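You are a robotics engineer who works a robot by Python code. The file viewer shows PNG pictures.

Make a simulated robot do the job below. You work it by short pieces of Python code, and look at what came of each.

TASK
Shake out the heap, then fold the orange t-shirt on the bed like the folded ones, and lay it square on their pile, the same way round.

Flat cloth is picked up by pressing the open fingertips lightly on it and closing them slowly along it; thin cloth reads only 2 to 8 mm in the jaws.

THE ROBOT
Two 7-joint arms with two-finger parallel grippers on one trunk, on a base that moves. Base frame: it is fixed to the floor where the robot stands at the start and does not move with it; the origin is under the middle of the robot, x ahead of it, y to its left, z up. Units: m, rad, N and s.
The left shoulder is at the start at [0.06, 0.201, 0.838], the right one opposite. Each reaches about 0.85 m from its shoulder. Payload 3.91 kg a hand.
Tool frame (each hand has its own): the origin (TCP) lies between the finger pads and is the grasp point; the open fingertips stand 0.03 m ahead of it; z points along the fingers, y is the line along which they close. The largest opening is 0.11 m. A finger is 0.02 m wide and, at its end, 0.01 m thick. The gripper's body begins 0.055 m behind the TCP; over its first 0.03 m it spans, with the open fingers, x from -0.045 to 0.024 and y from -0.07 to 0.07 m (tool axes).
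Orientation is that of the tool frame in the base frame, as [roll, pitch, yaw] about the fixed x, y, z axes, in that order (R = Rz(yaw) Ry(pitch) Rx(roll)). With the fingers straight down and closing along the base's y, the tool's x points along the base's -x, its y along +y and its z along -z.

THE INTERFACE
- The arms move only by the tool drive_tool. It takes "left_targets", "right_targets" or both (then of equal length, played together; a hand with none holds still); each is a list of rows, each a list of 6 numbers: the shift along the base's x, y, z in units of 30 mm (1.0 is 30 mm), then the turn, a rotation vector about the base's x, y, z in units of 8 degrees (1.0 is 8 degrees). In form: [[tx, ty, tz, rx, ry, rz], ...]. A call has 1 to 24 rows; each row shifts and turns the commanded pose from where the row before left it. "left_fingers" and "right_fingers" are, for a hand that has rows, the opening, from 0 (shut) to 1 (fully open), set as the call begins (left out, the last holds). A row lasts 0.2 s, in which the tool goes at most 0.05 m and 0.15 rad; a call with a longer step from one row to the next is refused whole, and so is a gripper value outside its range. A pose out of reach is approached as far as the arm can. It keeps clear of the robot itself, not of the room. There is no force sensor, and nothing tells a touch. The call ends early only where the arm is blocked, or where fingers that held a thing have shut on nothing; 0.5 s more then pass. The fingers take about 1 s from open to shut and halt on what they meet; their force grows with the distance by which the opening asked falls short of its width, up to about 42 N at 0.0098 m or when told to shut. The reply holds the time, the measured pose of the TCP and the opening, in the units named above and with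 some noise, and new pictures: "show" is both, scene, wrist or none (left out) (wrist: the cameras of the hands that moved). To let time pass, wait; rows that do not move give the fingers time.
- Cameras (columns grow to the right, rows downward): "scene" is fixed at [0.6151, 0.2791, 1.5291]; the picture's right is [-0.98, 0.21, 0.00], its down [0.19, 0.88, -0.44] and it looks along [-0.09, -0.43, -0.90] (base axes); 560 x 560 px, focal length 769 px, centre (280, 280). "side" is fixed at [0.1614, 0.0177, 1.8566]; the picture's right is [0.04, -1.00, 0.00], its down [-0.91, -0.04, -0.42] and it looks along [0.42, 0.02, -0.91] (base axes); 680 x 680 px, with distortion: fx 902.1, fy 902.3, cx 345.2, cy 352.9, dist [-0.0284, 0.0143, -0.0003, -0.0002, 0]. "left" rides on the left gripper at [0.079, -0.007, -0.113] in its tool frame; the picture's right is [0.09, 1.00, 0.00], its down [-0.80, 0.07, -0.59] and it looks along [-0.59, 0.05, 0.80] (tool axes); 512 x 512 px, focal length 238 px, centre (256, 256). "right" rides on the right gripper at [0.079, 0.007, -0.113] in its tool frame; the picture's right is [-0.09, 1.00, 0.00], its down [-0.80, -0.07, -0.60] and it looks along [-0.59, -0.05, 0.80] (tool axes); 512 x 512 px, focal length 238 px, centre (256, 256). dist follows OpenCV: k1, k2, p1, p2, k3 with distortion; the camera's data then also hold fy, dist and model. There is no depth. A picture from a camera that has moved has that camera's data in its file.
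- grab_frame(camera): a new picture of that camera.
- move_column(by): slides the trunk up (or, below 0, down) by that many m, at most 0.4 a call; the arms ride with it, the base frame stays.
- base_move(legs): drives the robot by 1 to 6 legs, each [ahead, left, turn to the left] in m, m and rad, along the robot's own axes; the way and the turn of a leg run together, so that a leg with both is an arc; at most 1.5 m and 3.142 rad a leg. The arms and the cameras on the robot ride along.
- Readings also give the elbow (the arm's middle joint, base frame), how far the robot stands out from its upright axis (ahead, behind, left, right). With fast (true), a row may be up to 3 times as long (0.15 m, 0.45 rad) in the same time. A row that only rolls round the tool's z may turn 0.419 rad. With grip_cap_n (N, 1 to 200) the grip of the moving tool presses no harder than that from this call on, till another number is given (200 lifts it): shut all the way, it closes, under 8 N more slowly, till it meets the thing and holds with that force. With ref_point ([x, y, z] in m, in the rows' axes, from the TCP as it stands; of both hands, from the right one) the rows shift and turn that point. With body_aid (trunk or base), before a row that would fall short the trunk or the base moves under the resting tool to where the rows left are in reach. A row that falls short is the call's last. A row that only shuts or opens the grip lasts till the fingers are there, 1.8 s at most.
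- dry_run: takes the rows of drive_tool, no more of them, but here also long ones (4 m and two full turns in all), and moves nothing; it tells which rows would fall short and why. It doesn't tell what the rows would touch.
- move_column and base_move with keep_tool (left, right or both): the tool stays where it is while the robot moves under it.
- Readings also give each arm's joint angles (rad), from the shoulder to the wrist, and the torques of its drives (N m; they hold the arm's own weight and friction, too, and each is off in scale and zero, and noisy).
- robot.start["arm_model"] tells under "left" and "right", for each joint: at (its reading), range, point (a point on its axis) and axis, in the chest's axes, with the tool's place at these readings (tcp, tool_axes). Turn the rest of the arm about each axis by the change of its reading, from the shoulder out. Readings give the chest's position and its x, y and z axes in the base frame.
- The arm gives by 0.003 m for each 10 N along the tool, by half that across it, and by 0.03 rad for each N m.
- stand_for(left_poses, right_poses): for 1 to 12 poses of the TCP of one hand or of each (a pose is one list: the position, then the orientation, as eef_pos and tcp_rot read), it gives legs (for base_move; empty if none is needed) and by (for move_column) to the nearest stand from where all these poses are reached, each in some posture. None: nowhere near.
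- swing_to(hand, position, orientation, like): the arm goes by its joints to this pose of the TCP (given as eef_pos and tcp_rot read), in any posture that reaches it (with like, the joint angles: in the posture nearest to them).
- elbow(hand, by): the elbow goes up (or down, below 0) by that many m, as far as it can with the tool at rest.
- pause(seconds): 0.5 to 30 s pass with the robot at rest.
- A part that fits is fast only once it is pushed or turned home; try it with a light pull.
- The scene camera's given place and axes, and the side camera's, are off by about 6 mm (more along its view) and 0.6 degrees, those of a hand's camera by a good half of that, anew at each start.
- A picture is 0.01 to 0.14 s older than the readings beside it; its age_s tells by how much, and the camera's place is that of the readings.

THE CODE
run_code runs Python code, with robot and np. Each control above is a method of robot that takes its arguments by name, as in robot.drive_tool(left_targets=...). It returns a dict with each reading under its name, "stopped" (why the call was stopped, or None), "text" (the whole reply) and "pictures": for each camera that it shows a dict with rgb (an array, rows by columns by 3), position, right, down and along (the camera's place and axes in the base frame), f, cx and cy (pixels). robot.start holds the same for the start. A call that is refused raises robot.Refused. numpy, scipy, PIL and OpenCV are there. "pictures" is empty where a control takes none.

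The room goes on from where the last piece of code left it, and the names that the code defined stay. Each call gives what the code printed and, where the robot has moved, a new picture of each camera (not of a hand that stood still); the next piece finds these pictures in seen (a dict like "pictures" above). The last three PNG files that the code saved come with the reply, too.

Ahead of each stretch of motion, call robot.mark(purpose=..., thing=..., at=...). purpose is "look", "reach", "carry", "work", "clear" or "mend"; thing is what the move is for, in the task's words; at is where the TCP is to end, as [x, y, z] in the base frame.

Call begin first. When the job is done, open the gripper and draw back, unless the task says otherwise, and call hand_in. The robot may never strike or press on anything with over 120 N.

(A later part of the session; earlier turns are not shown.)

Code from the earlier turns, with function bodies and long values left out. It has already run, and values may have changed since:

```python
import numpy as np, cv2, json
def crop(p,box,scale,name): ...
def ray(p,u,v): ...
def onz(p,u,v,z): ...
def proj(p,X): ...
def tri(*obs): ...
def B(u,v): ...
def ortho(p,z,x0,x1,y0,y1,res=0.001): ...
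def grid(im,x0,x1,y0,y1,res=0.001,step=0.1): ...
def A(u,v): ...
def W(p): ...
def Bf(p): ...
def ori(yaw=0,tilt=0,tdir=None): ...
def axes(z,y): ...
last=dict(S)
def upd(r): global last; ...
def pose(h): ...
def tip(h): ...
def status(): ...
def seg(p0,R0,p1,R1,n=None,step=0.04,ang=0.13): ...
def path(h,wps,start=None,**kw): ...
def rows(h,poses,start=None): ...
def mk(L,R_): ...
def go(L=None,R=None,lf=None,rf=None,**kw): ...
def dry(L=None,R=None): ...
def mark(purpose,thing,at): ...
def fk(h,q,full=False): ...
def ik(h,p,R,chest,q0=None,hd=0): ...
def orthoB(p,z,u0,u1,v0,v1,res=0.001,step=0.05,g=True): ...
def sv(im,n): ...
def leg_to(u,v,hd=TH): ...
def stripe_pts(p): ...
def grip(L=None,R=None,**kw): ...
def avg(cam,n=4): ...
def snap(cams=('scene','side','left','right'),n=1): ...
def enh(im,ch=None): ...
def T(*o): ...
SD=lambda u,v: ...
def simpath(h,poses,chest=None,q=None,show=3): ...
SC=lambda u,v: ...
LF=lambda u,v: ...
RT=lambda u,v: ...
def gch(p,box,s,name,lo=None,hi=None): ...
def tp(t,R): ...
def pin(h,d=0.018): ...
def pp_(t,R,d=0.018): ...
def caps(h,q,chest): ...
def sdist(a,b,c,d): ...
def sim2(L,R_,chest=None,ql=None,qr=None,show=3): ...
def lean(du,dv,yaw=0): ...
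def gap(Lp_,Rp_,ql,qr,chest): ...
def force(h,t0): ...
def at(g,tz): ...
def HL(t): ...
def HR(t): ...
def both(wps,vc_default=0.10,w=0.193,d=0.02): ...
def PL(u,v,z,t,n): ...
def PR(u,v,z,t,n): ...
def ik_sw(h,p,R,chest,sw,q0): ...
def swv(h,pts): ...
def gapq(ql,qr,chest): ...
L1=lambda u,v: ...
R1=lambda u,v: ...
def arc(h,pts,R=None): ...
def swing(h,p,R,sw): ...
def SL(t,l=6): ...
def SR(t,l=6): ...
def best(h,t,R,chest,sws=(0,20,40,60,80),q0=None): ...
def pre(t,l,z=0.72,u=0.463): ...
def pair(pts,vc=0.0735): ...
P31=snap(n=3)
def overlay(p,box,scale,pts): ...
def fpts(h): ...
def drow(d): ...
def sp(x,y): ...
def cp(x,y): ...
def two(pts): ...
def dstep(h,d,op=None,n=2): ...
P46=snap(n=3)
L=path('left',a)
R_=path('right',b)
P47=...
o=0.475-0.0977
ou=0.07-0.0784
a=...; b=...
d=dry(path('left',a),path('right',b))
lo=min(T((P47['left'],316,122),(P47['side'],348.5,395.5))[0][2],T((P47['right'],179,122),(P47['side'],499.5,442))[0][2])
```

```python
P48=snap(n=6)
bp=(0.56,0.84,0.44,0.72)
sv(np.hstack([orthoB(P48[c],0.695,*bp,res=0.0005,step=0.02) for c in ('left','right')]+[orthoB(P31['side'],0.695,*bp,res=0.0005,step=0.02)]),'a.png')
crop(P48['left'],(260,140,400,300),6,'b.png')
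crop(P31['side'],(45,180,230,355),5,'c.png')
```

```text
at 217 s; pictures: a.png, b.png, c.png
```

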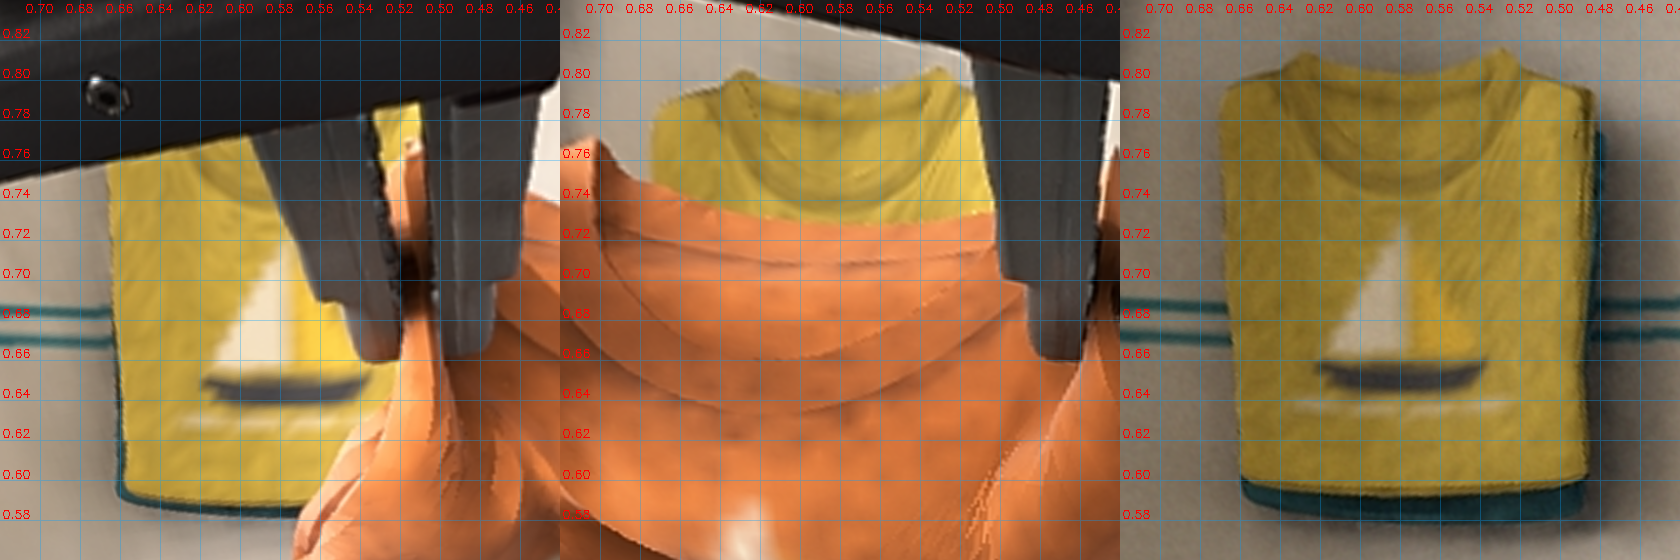

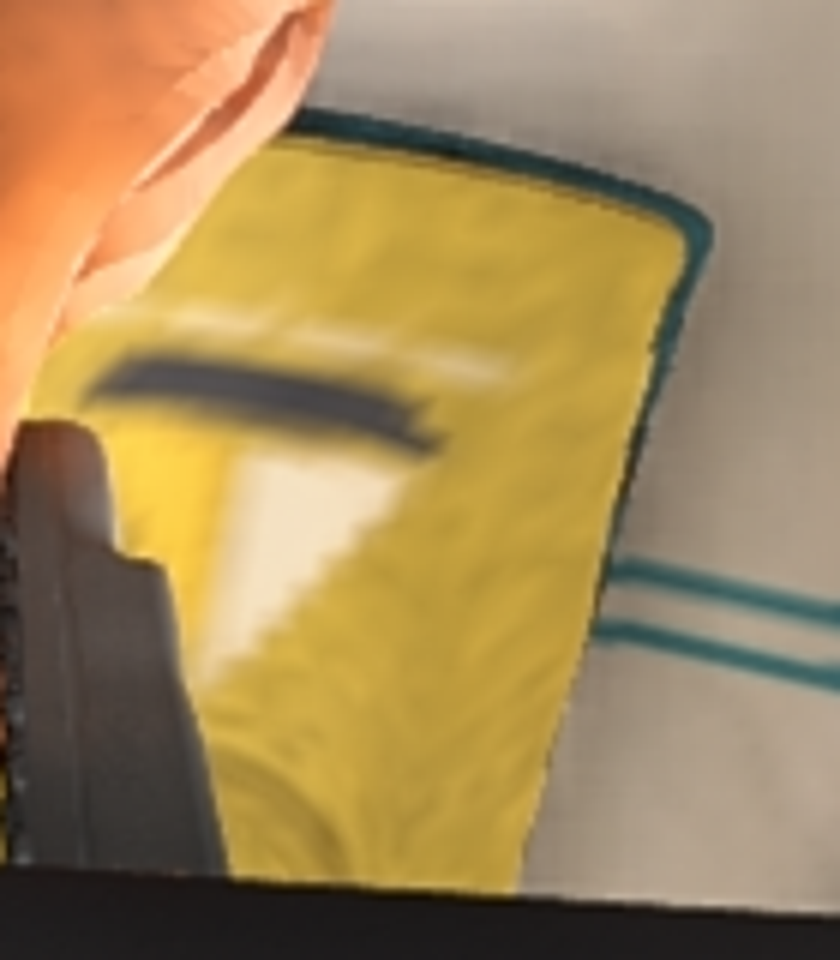

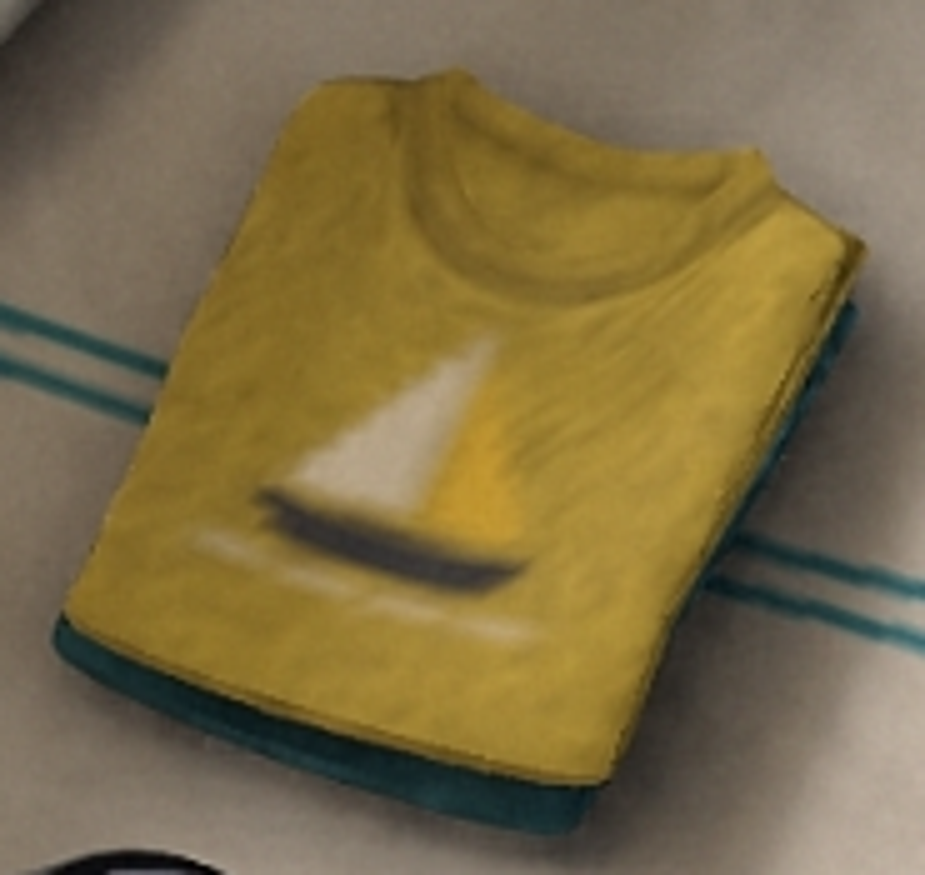

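```python
print('hull tip',T((P48['left'],332.9,214.5),(P31['side'],95.6,278.5)),'Lneck',T((P48['right'],370,263),(P31['side'],136,193.3)),'Rneck',T((P48['right'],311,281),(P31['side'],196,209.5)))
print('pillow edge',[Bf(onz(P31['side'],x,y,0.70)).round(3) for x,y in ((2,233),(50,187),(100,130))])
a,b=pair([(0.655,0.0675,0.87,-9,14,3,0.555),(0.672,0.0675,0.835,-6,14,2,0.58),(0.68,0.0675,0.815,-4,14,1,0.58),(0.715,0.0675,0.783,3,13,3,0.58),(0.742,0.0675,0.745,8,13,3,0.58),(0.754,0.0675,0.716,10,13,2,0.58)])
L=path('left',a);R_=path('right',b); d=dry(L,R_); sim2(L,R_,show=3)
```

```text
hull tip (array([0.647, 0.616, 0.711]), array([0.002, 0.002])) Lneck (array([0.766, 0.596, 0.762]), array([0.008, 0.008])) Rneck (array([0.86 , 0.562, 0.617]), array([0.002, 0.002]))
pillow edge [array([0.68 , 0.789, 0.7  ]), array([0.779, 0.758, 0.7  ]), array([0.904, 0.732, 0.7  ])]
every row is in reach
2 L [ 0.3  1.1  1.1  0.9  2.2 -1.7 -2.6] 0.0 R [-0.2  1.1  0.5  0.7 -0.5  1.5  0.6] 0.0 gap 0.023 body body low 0.887 up
5 L [ 0.4  1.2  1.1  0.9  2.1 -1.6 -2.7] 0.0 R [-0.2  1.2  0.5  0.7 -0.6  1.4  0.6] 0.0 gap 0.023 body body low 0.875 body
8 L [ 0.4  1.2  1.   0.9  2.  -1.4 -2.7] 0.0 R [-0.2  1.3  0.5  0.7 -0.6  1.3  0.5] 0.0 gap 0.019 body body low 0.845 body
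9 L [ 0.4  1.2  1.   0.9  2.  -1.4 -2.8] 0.0 R [-0.2  1.3  0.5  0.7 -0.6  1.2  0.5] 0.0 gap 0.019 body body low 0.833 body
10 L [ 0.4  1.3  1.   0.9  2.  -1.3 -2.8] 0.0 R [-0.2  1.3  0.5  0.7 -0.6  1.2  0.5] 0.0 gap 0.019 body body low 0.820 body
11 L [ 0.4  1.3  1.   0.9  2.  -1.3 -2.8] 0.0 R [-0.2  1.4  0.4  0.7 -0.7  1.1  0.5] 0.0 gap 0.019 body body low 0.807 body
12 L [ 0.4  1.3  1.   0.9  2.  -1.2 -2.8] 0.0 R [-0.2  1.4  0.4  0.7 -0.7  1.1  0.5] 0.0 gap 0.019 body body low 0.793 body
13 L [ 0.4  1.3  1.   0.9  2.  -1.2 -2.8] 0.0 R [-0.2  1.4  0.4  0.6 -0.7  1.1  0.5] 0.0 gap 0.019 body body low 0.778 body
at 217 s; pictures: scene, side
```

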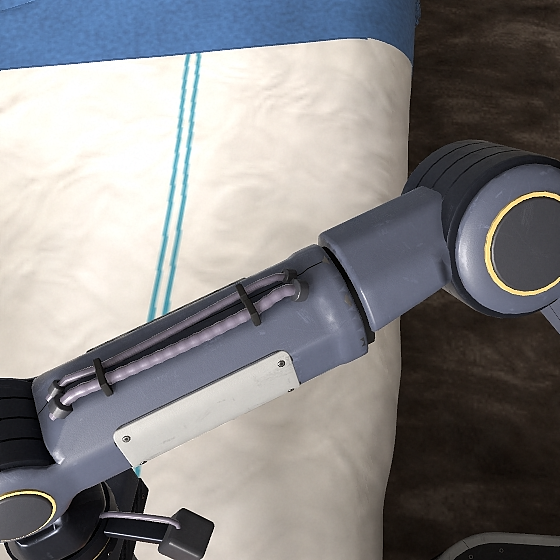

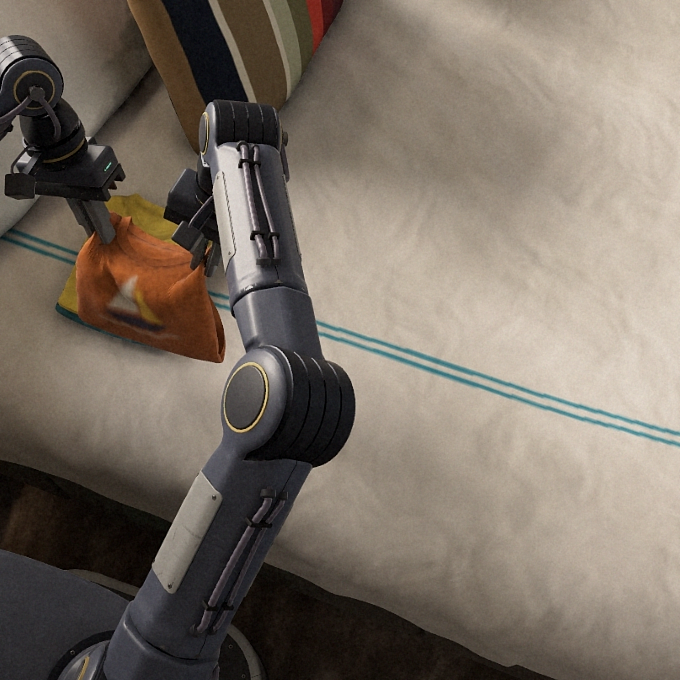

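```python
mark('carry','folded orange t-shirt',tp([0.755,0.58,0.705],SL(10,13)))
r=go(L[:6],R_[:6]); status()
tl0=np.array(last['left_joint torques']); tr0=np.array(last['right_joint torques'])
P49=snap(n=3)
crop(P49['side'],(0,120,300,400),3.5,'a.png')
sv(np.hstack([P49['right']['rgb'][0:300,100:512],P49['left']['rgb'][0:300,0:400]])[::-1,::-1].repeat(2,0).repeat(2,1),'c.png')
```

```text
left tcp [0.6817 0.6545 0.8438] tip [0.6796 0.6473 0.8148] z [-0.07 -0.24 -0.97] y [-0.02  0.97 -0.24] open 0.0066 q [0.393, 1.152, 1.079, 0.951, 2.124, -1.562, -2.702] elb [0.41 0.83 1.03]
right tcp [0.6817 0.505  0.8434] tip [0.6797 0.5122 0.8144] z [-0.07  0.24 -0.97] y [0.02 0.97 0.24] open 0.0073 q [-0.182, 1.199, 0.48, 0.756, -0.529, 1.374, 0.56] elb [0.44 0.28 1.08]
t 218.6 stopped None base [0.0614 0.4701] 0.009285558714555553 chest z 0.9465
at 219 s; pictures: scene, right, left, side, a.png, c.png
```

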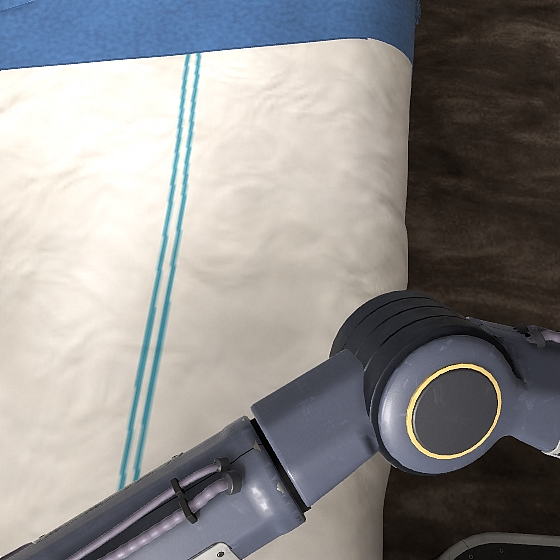

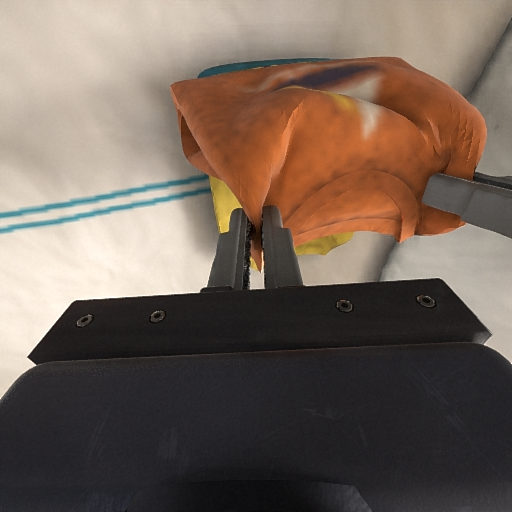

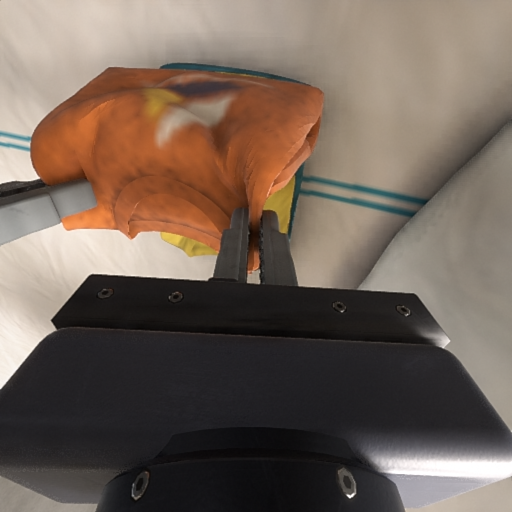

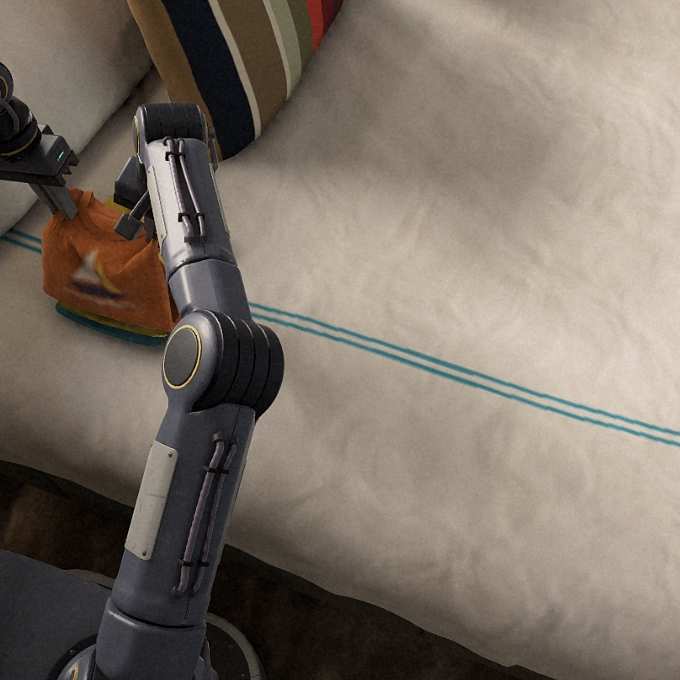

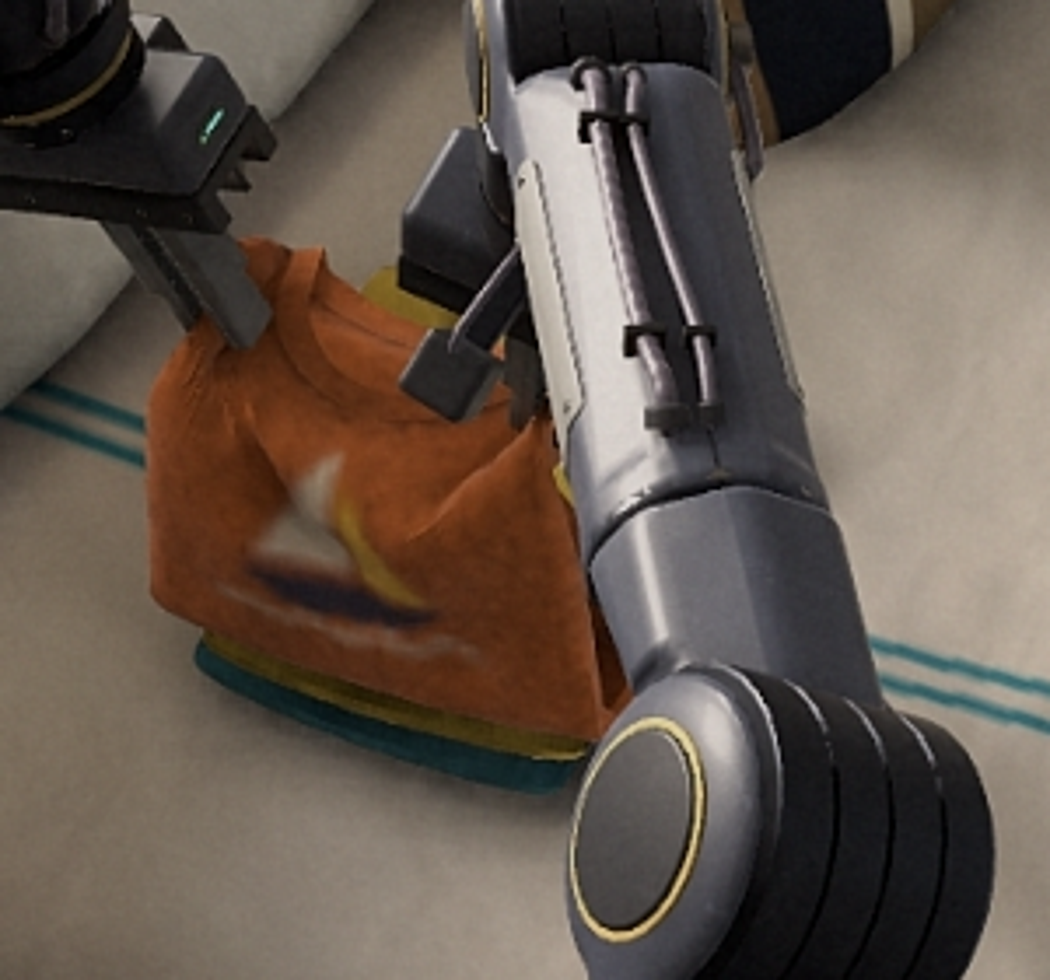

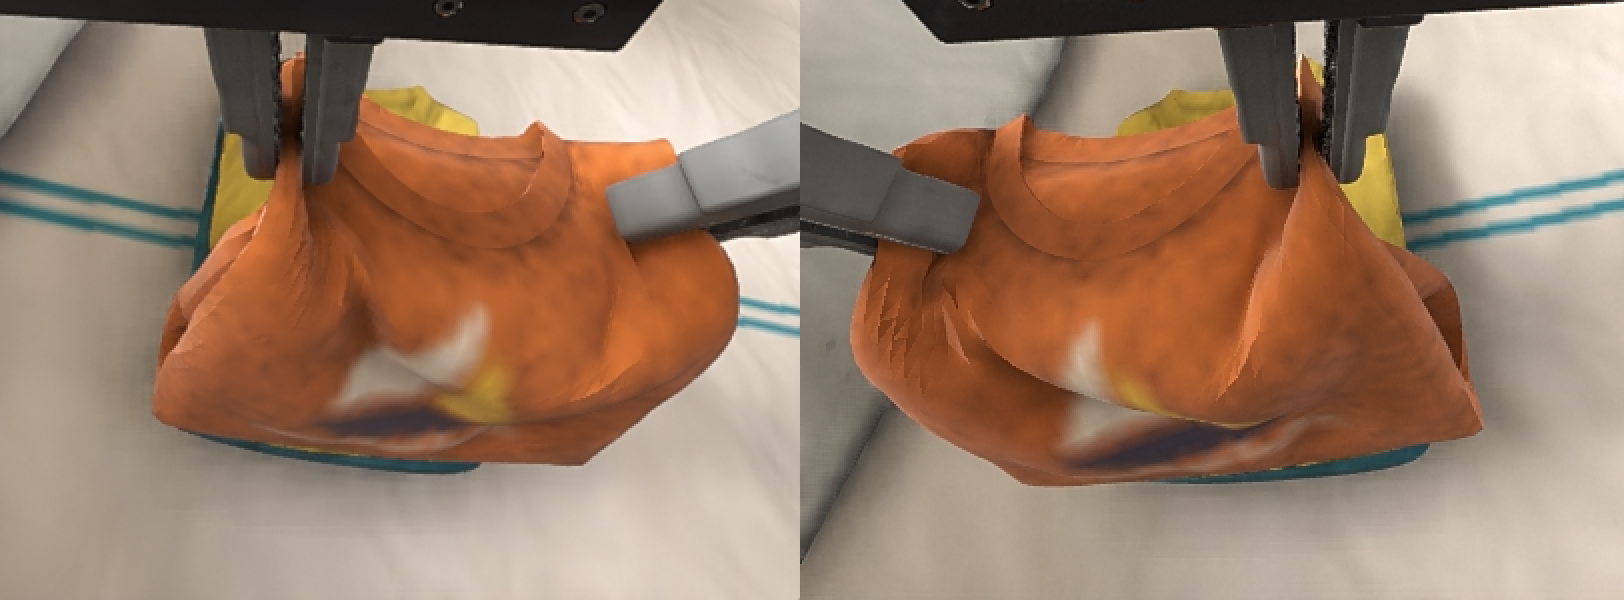

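```python
print('Lfold',T((P49['left'],323,92),(P49['right'],398,57)))
print('Rfold',T((P49['right'],171,85),(P49['left'],109,68)))
print('Lneck y',T((P49['right'],326,254),(P48['right'],370,263)))
print('Rneck y',T((P49['left'],191,256),(P48['right'],311,281)))
sv(np.hstack([orthoB(P49[c],0.69,*bp,res=0.0005,step=0.02) for c in ('left','right')]),'a.png')
```

```text
Lfold (array([0.593, 0.672, 0.727]), array([0.004, 0.004]))
Rfold (array([0.594, 0.475, 0.722]), array([0.003, 0.003]))
Lneck y (array([0.755, 0.595, 0.763]), array([0.001, 0.001]))
Rneck y (array([0.81 , 0.533, 0.69 ]), array([0.001, 0.001]))
at 219 s; pictures: a.png
```

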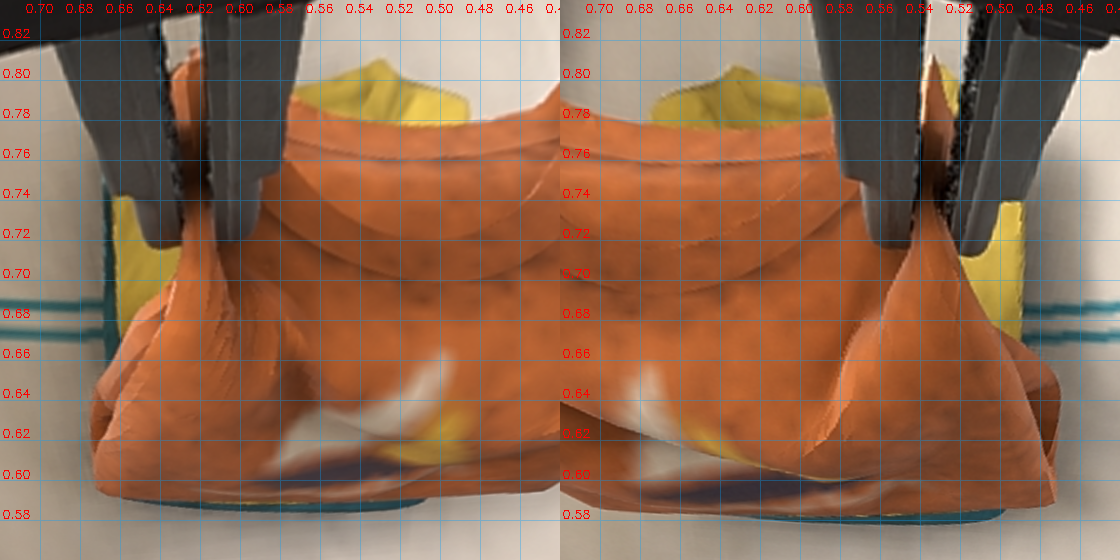

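```python
a,b=pair([(0.715,0.0675,0.783,3,13,3,0.58),(0.742,0.0675,0.745,8,13,3,0.58),(0.754,0.0675,0.716,10,13,2,0.58)])
r=go(path('left',a),path('right',b)); status()
tl0=np.array(last['left_joint torques']); tr0=np.array(last['right_joint torques'])
P50=snap(n=3)
crop(P50['side'],(0,120,300,400),3.5,'a.png')
sv(np.hstack([P50['right']['rgb'][0:300,100:512],P50['left']['rgb'][0:300,0:400]])[::-1,::-1].repeat(2,0).repeat(2,1),'c.png')
```

```text
left tcp [0.7489 0.6542 0.7458] tip [0.754  0.6473 0.717 ] z [ 0.17 -0.23 -0.96] y [ 0.05  0.97 -0.23] open 0.007 q [0.398, 1.33, 1.019, 0.88, 1.944, -1.21, -2.805] elb [0.43 0.82 0.98]
right tcp [0.7486 0.5061 0.7464] tip [0.7537 0.5128 0.7176] z [ 0.17  0.22 -0.96] y [-0.04  0.97  0.22] open 0.0073 q [-0.161, 1.393, 0.431, 0.654, -0.675, 1.056, 0.487] elb [0.45 0.3  1.02]
t 220.7 stopped None base [0.0614 0.4701] 0.009285558714555553 chest z 0.9469
at 221 s; pictures: scene, right, left, side, a.png, c.png
```

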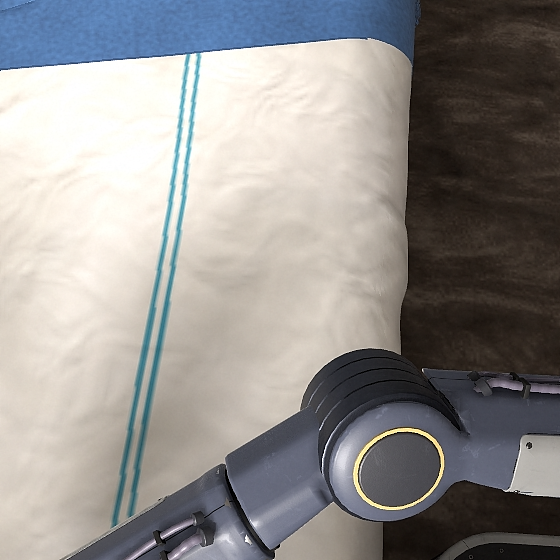

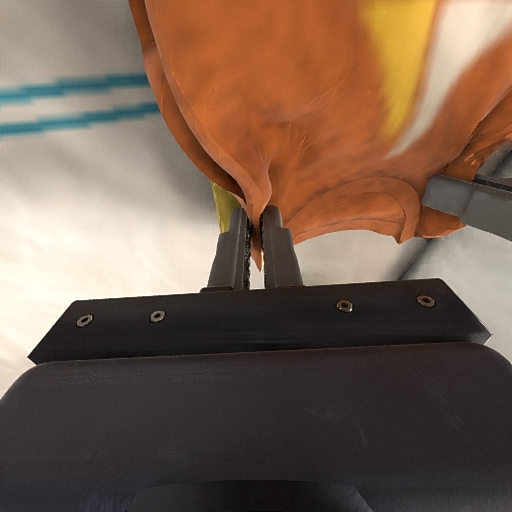

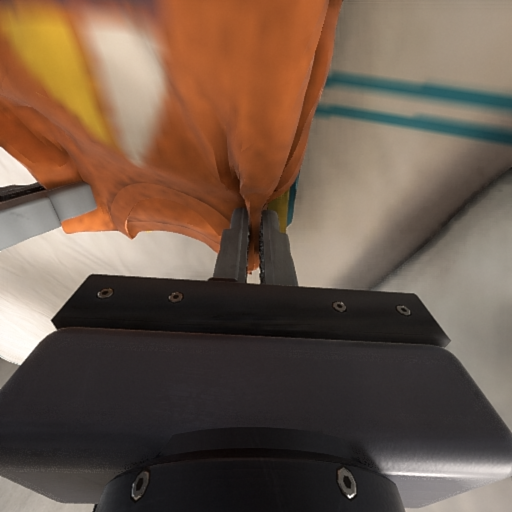

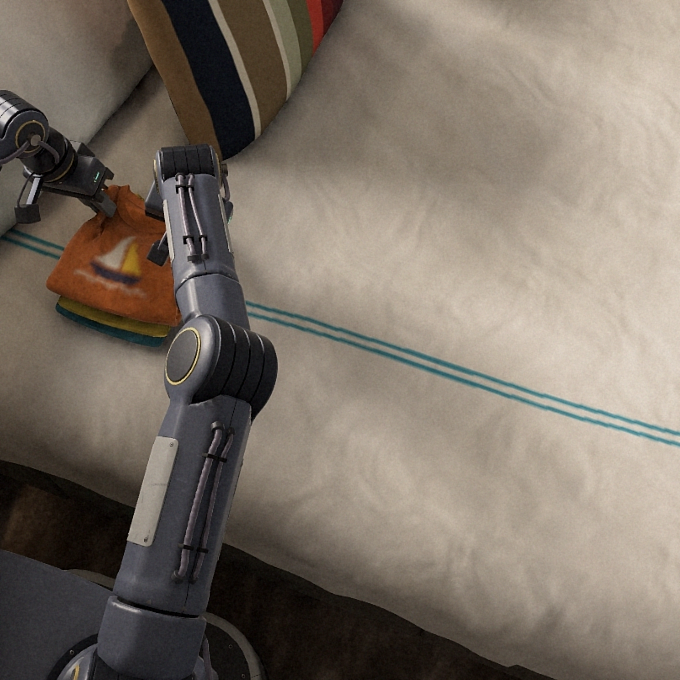

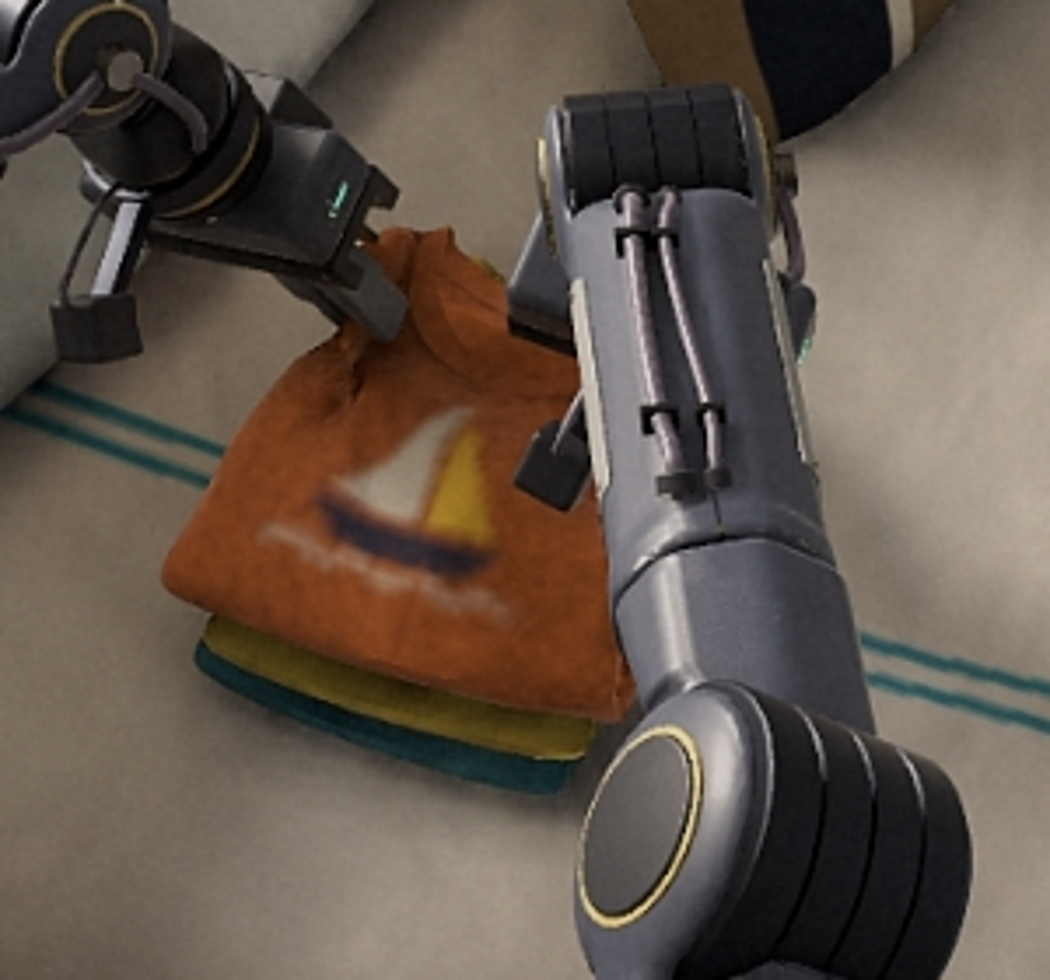

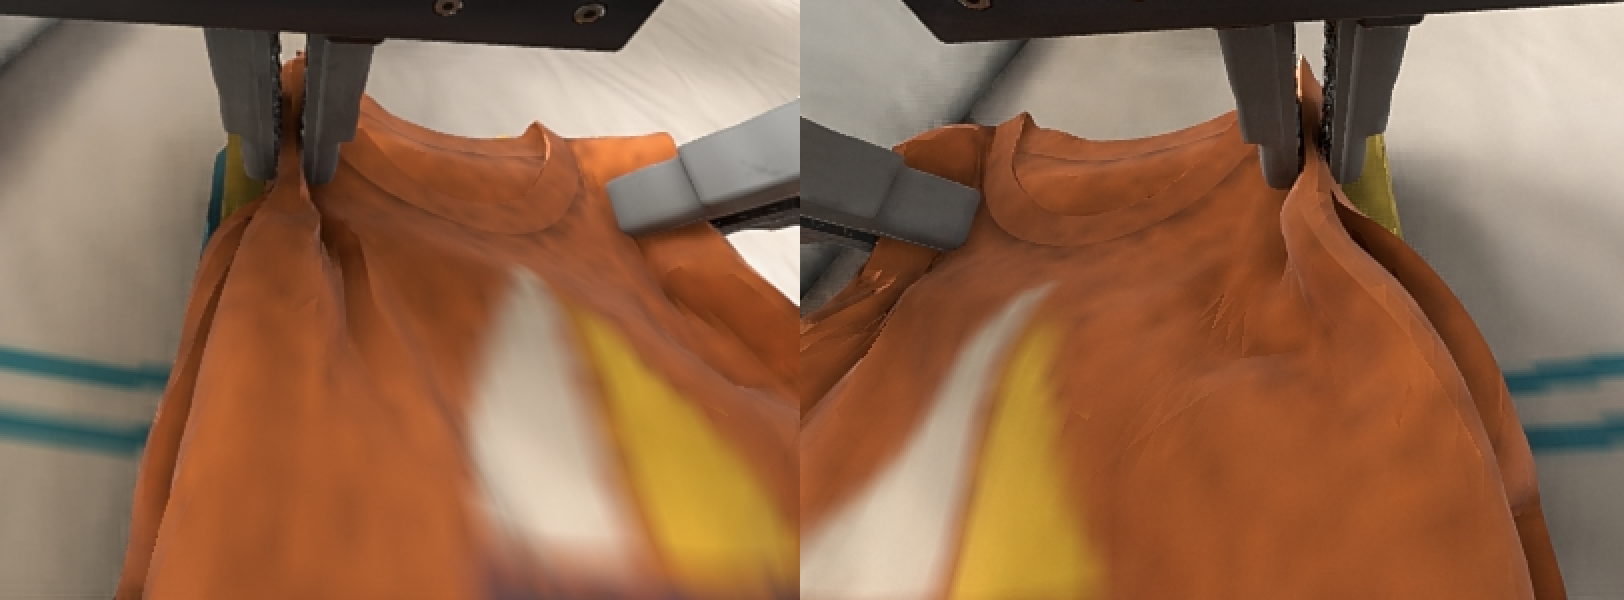

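```python
RL=SL(10,13); RR=SR(10,13)
a,b=pair([(0.755,0.0675,0.709,10,13,1,0.58)])
r=go(path('left',a),path('right',b)); print(force('left',tl0),force('right',tr0))
mark('clear','folded orange t-shirt',tp([0.755,0.68,0.76],RL))
for op,dv in ((0.2,0.0075),(0.36,0.009)):
    r=upd(robot.drive_tool(left_targets=[drow([0,dv,-0.0012]),[0.]*6],right_targets=[drow([0,-dv,-0.0012]),[0.]*6],left_fingers=op,right_fingers=op))
    print(op,r['stopped'],r['left_opening'],r['right_opening'],force('left',tl0),force('right',tr0))
status()
P51=snap(n=3)
crop(P51['side'],(0,120,300,400),3.5,'a.png')
sv(np.hstack([P51['right']['rgb'][0:300,100:512],P51['left']['rgb'][0:300,0:400]])[::-1,::-1].repeat(2,0).repeat(2,1),'c.png')
```

```text
[-0.7  1.   4.9] [ 1.  -0.8  6.6]
0.2 None 0.022 0.0217 [-0.3  1.1  3.7] [-0.9 -1.8  2.3]
0.36 None 0.0392 0.0395 [0.7 1.3 1.6] [-1.1 -2.7  2.7]
left tcp [0.7502 0.672  0.7363] tip [0.7554 0.6654 0.7075] z [ 0.17 -0.22 -0.96] y [ 0.04  0.98 -0.22] open 0.0392 q [0.424, 1.337, 1.018, 0.867, 1.939, -1.201, -2.831] elb [0.42 0.83 0.97]
right tcp [0.7506 0.4878 0.7356] tip [0.7557 0.4947 0.7069] z [ 0.17  0.23 -0.96] y [-0.04  0.97  0.23] open 0.0395 q [-0.119, 1.386, 0.429, 0.686, -0.668, 1.028, 0.466] elb [0.46 0.29 1.02]
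t 223.4 stopped None base [0.0614 0.4701] 0.007285558714555551 chest z 0.9467
at 223 s; pictures: scene, right, left, side, a.png, c.png
```

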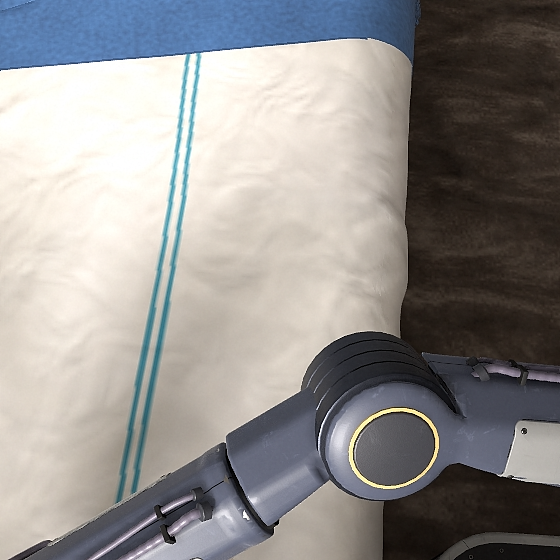

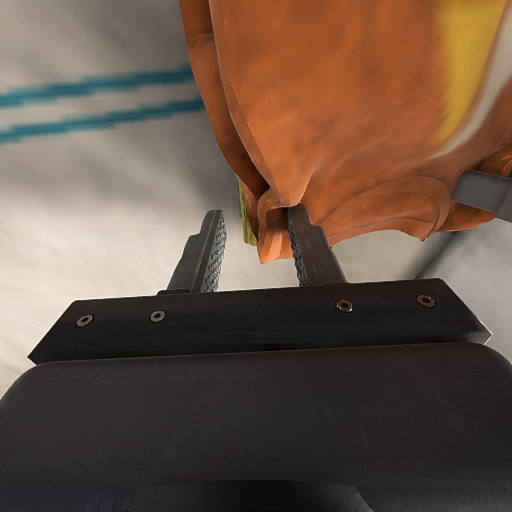

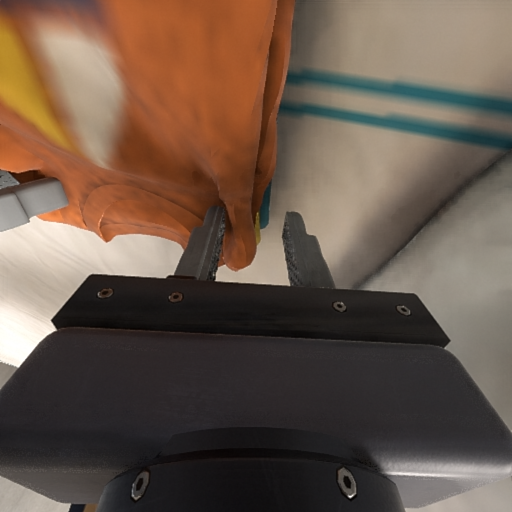

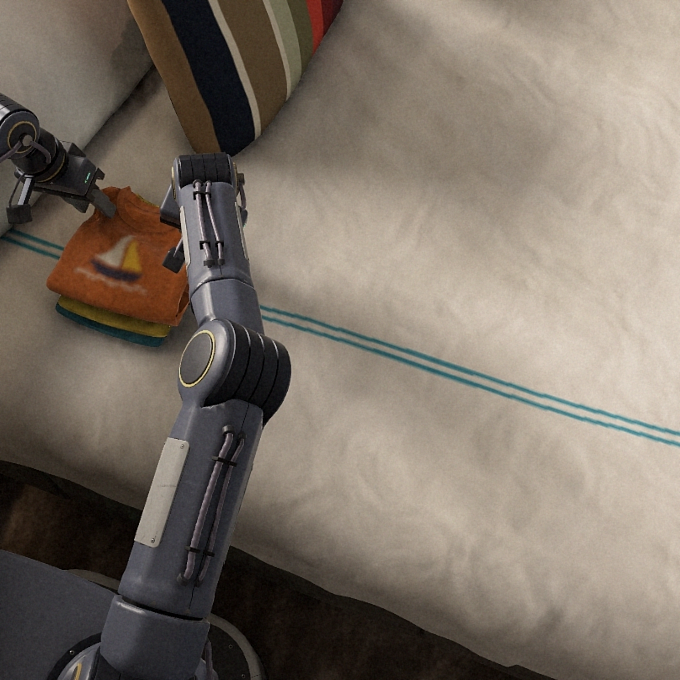

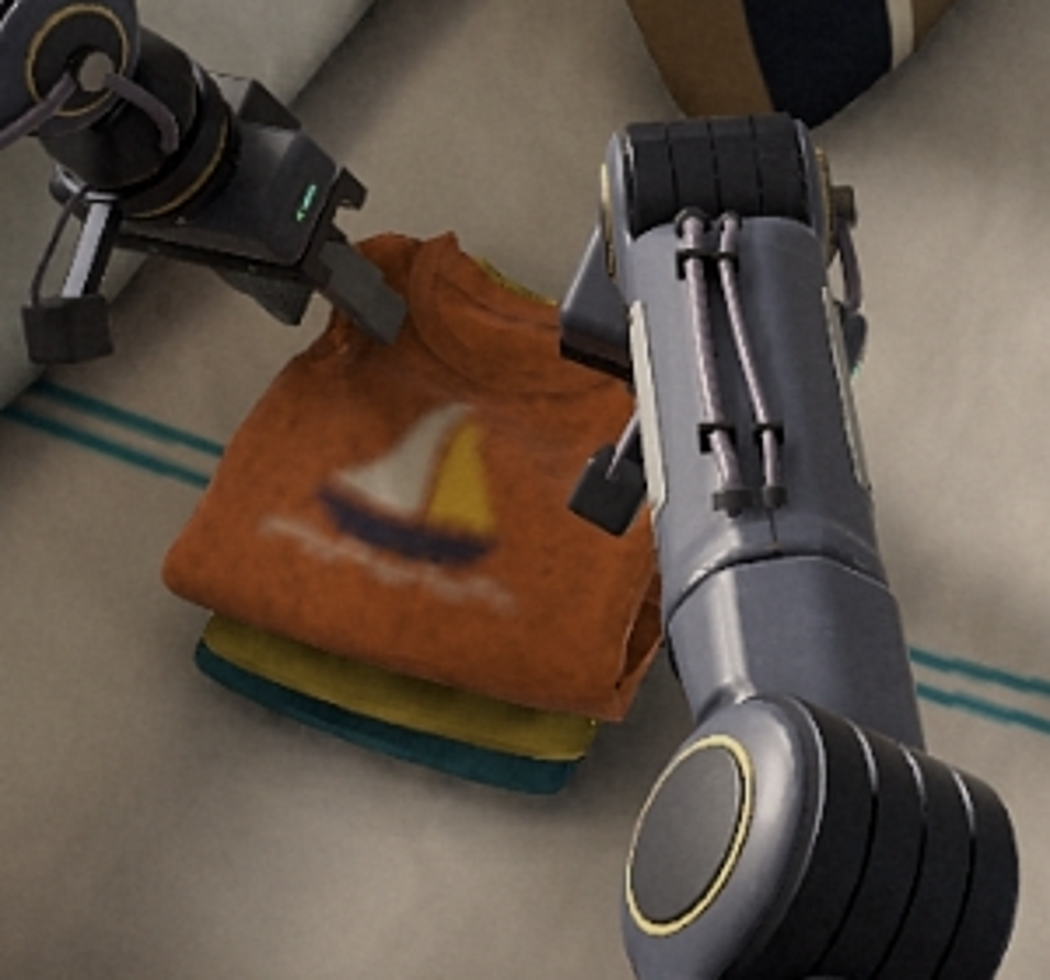

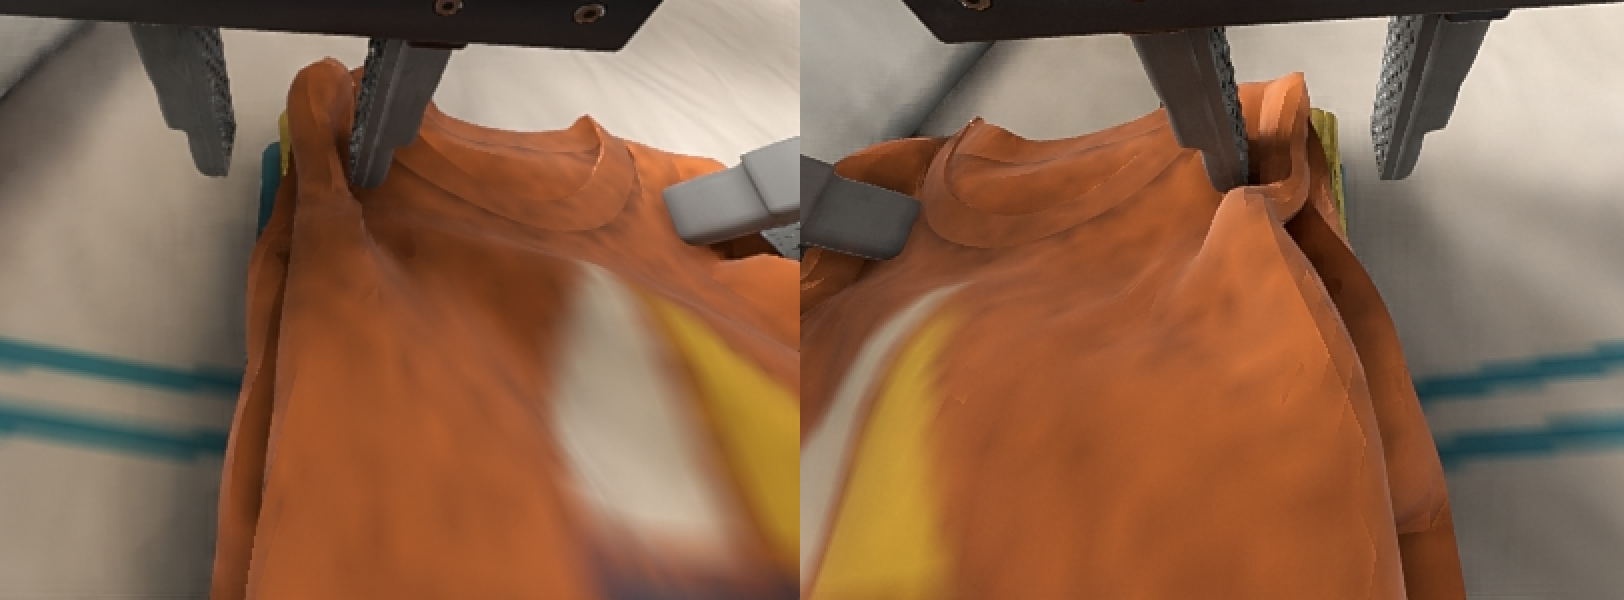

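```python
a,b=pair([(0.755,0.0885,0.716,10,13,2),(0.755,0.100,0.721,10,13,2),(0.755,0.112,0.729,10,13,2),(0.745,0.116,0.77,12,13,2),(0.70,0.125,0.84,15,13,3)],0.58)
L=path('left',a);R_=path('right',b); d=dry(L,R_)
if 'every row' in d['text']:
    mark('clear','folded orange t-shirt',tp([0.70,0.705,0.84],SL(15,13)))
    r=go(L,R_); status()
    P52=snap(n=4)
    crop(P52['side'],(0,120,300,400),3.5,'a.png')
    sv(np.hstack([P52['right']['rgb'][0:300,200:512],P52['left']['rgb'][0:300,0:312]])[::-1,::-1].repeat(3,0).repeat(3,1),'c.png')
    sv(np.hstack([orthoB(P52[c],0.722,*bp,res=0.0005,step=0.02) for c in ('left','right','side')]),'b.png')
```

```text
every row is in reach
left tcp [0.6924 0.7109 0.8666] tip [0.6998 0.7043 0.8383] z [ 0.25 -0.22 -0.94] y [ 0.06  0.97 -0.21] open 0.0392 q [0.616, 1.012, 1.15, 1.215, 2.025, -1.253, -2.745] elb [0.36 0.89 1.06]
right tcp [0.692  0.4495 0.867 ] tip [0.6995 0.456  0.8387] z [ 0.25  0.22 -0.94] y [-0.06  0.98  0.21] open 0.0395 q [-0.073, 0.941, 0.452, 1.171, -0.691, 0.974, 0.613] elb [0.4  0.22 1.14]
t 226.1 stopped None base [0.0613 0.4701] 0.007285558714555551 chest z 0.9473
at 226 s; pictures: scene, right, left, side, a.png, c.png, b.png
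```

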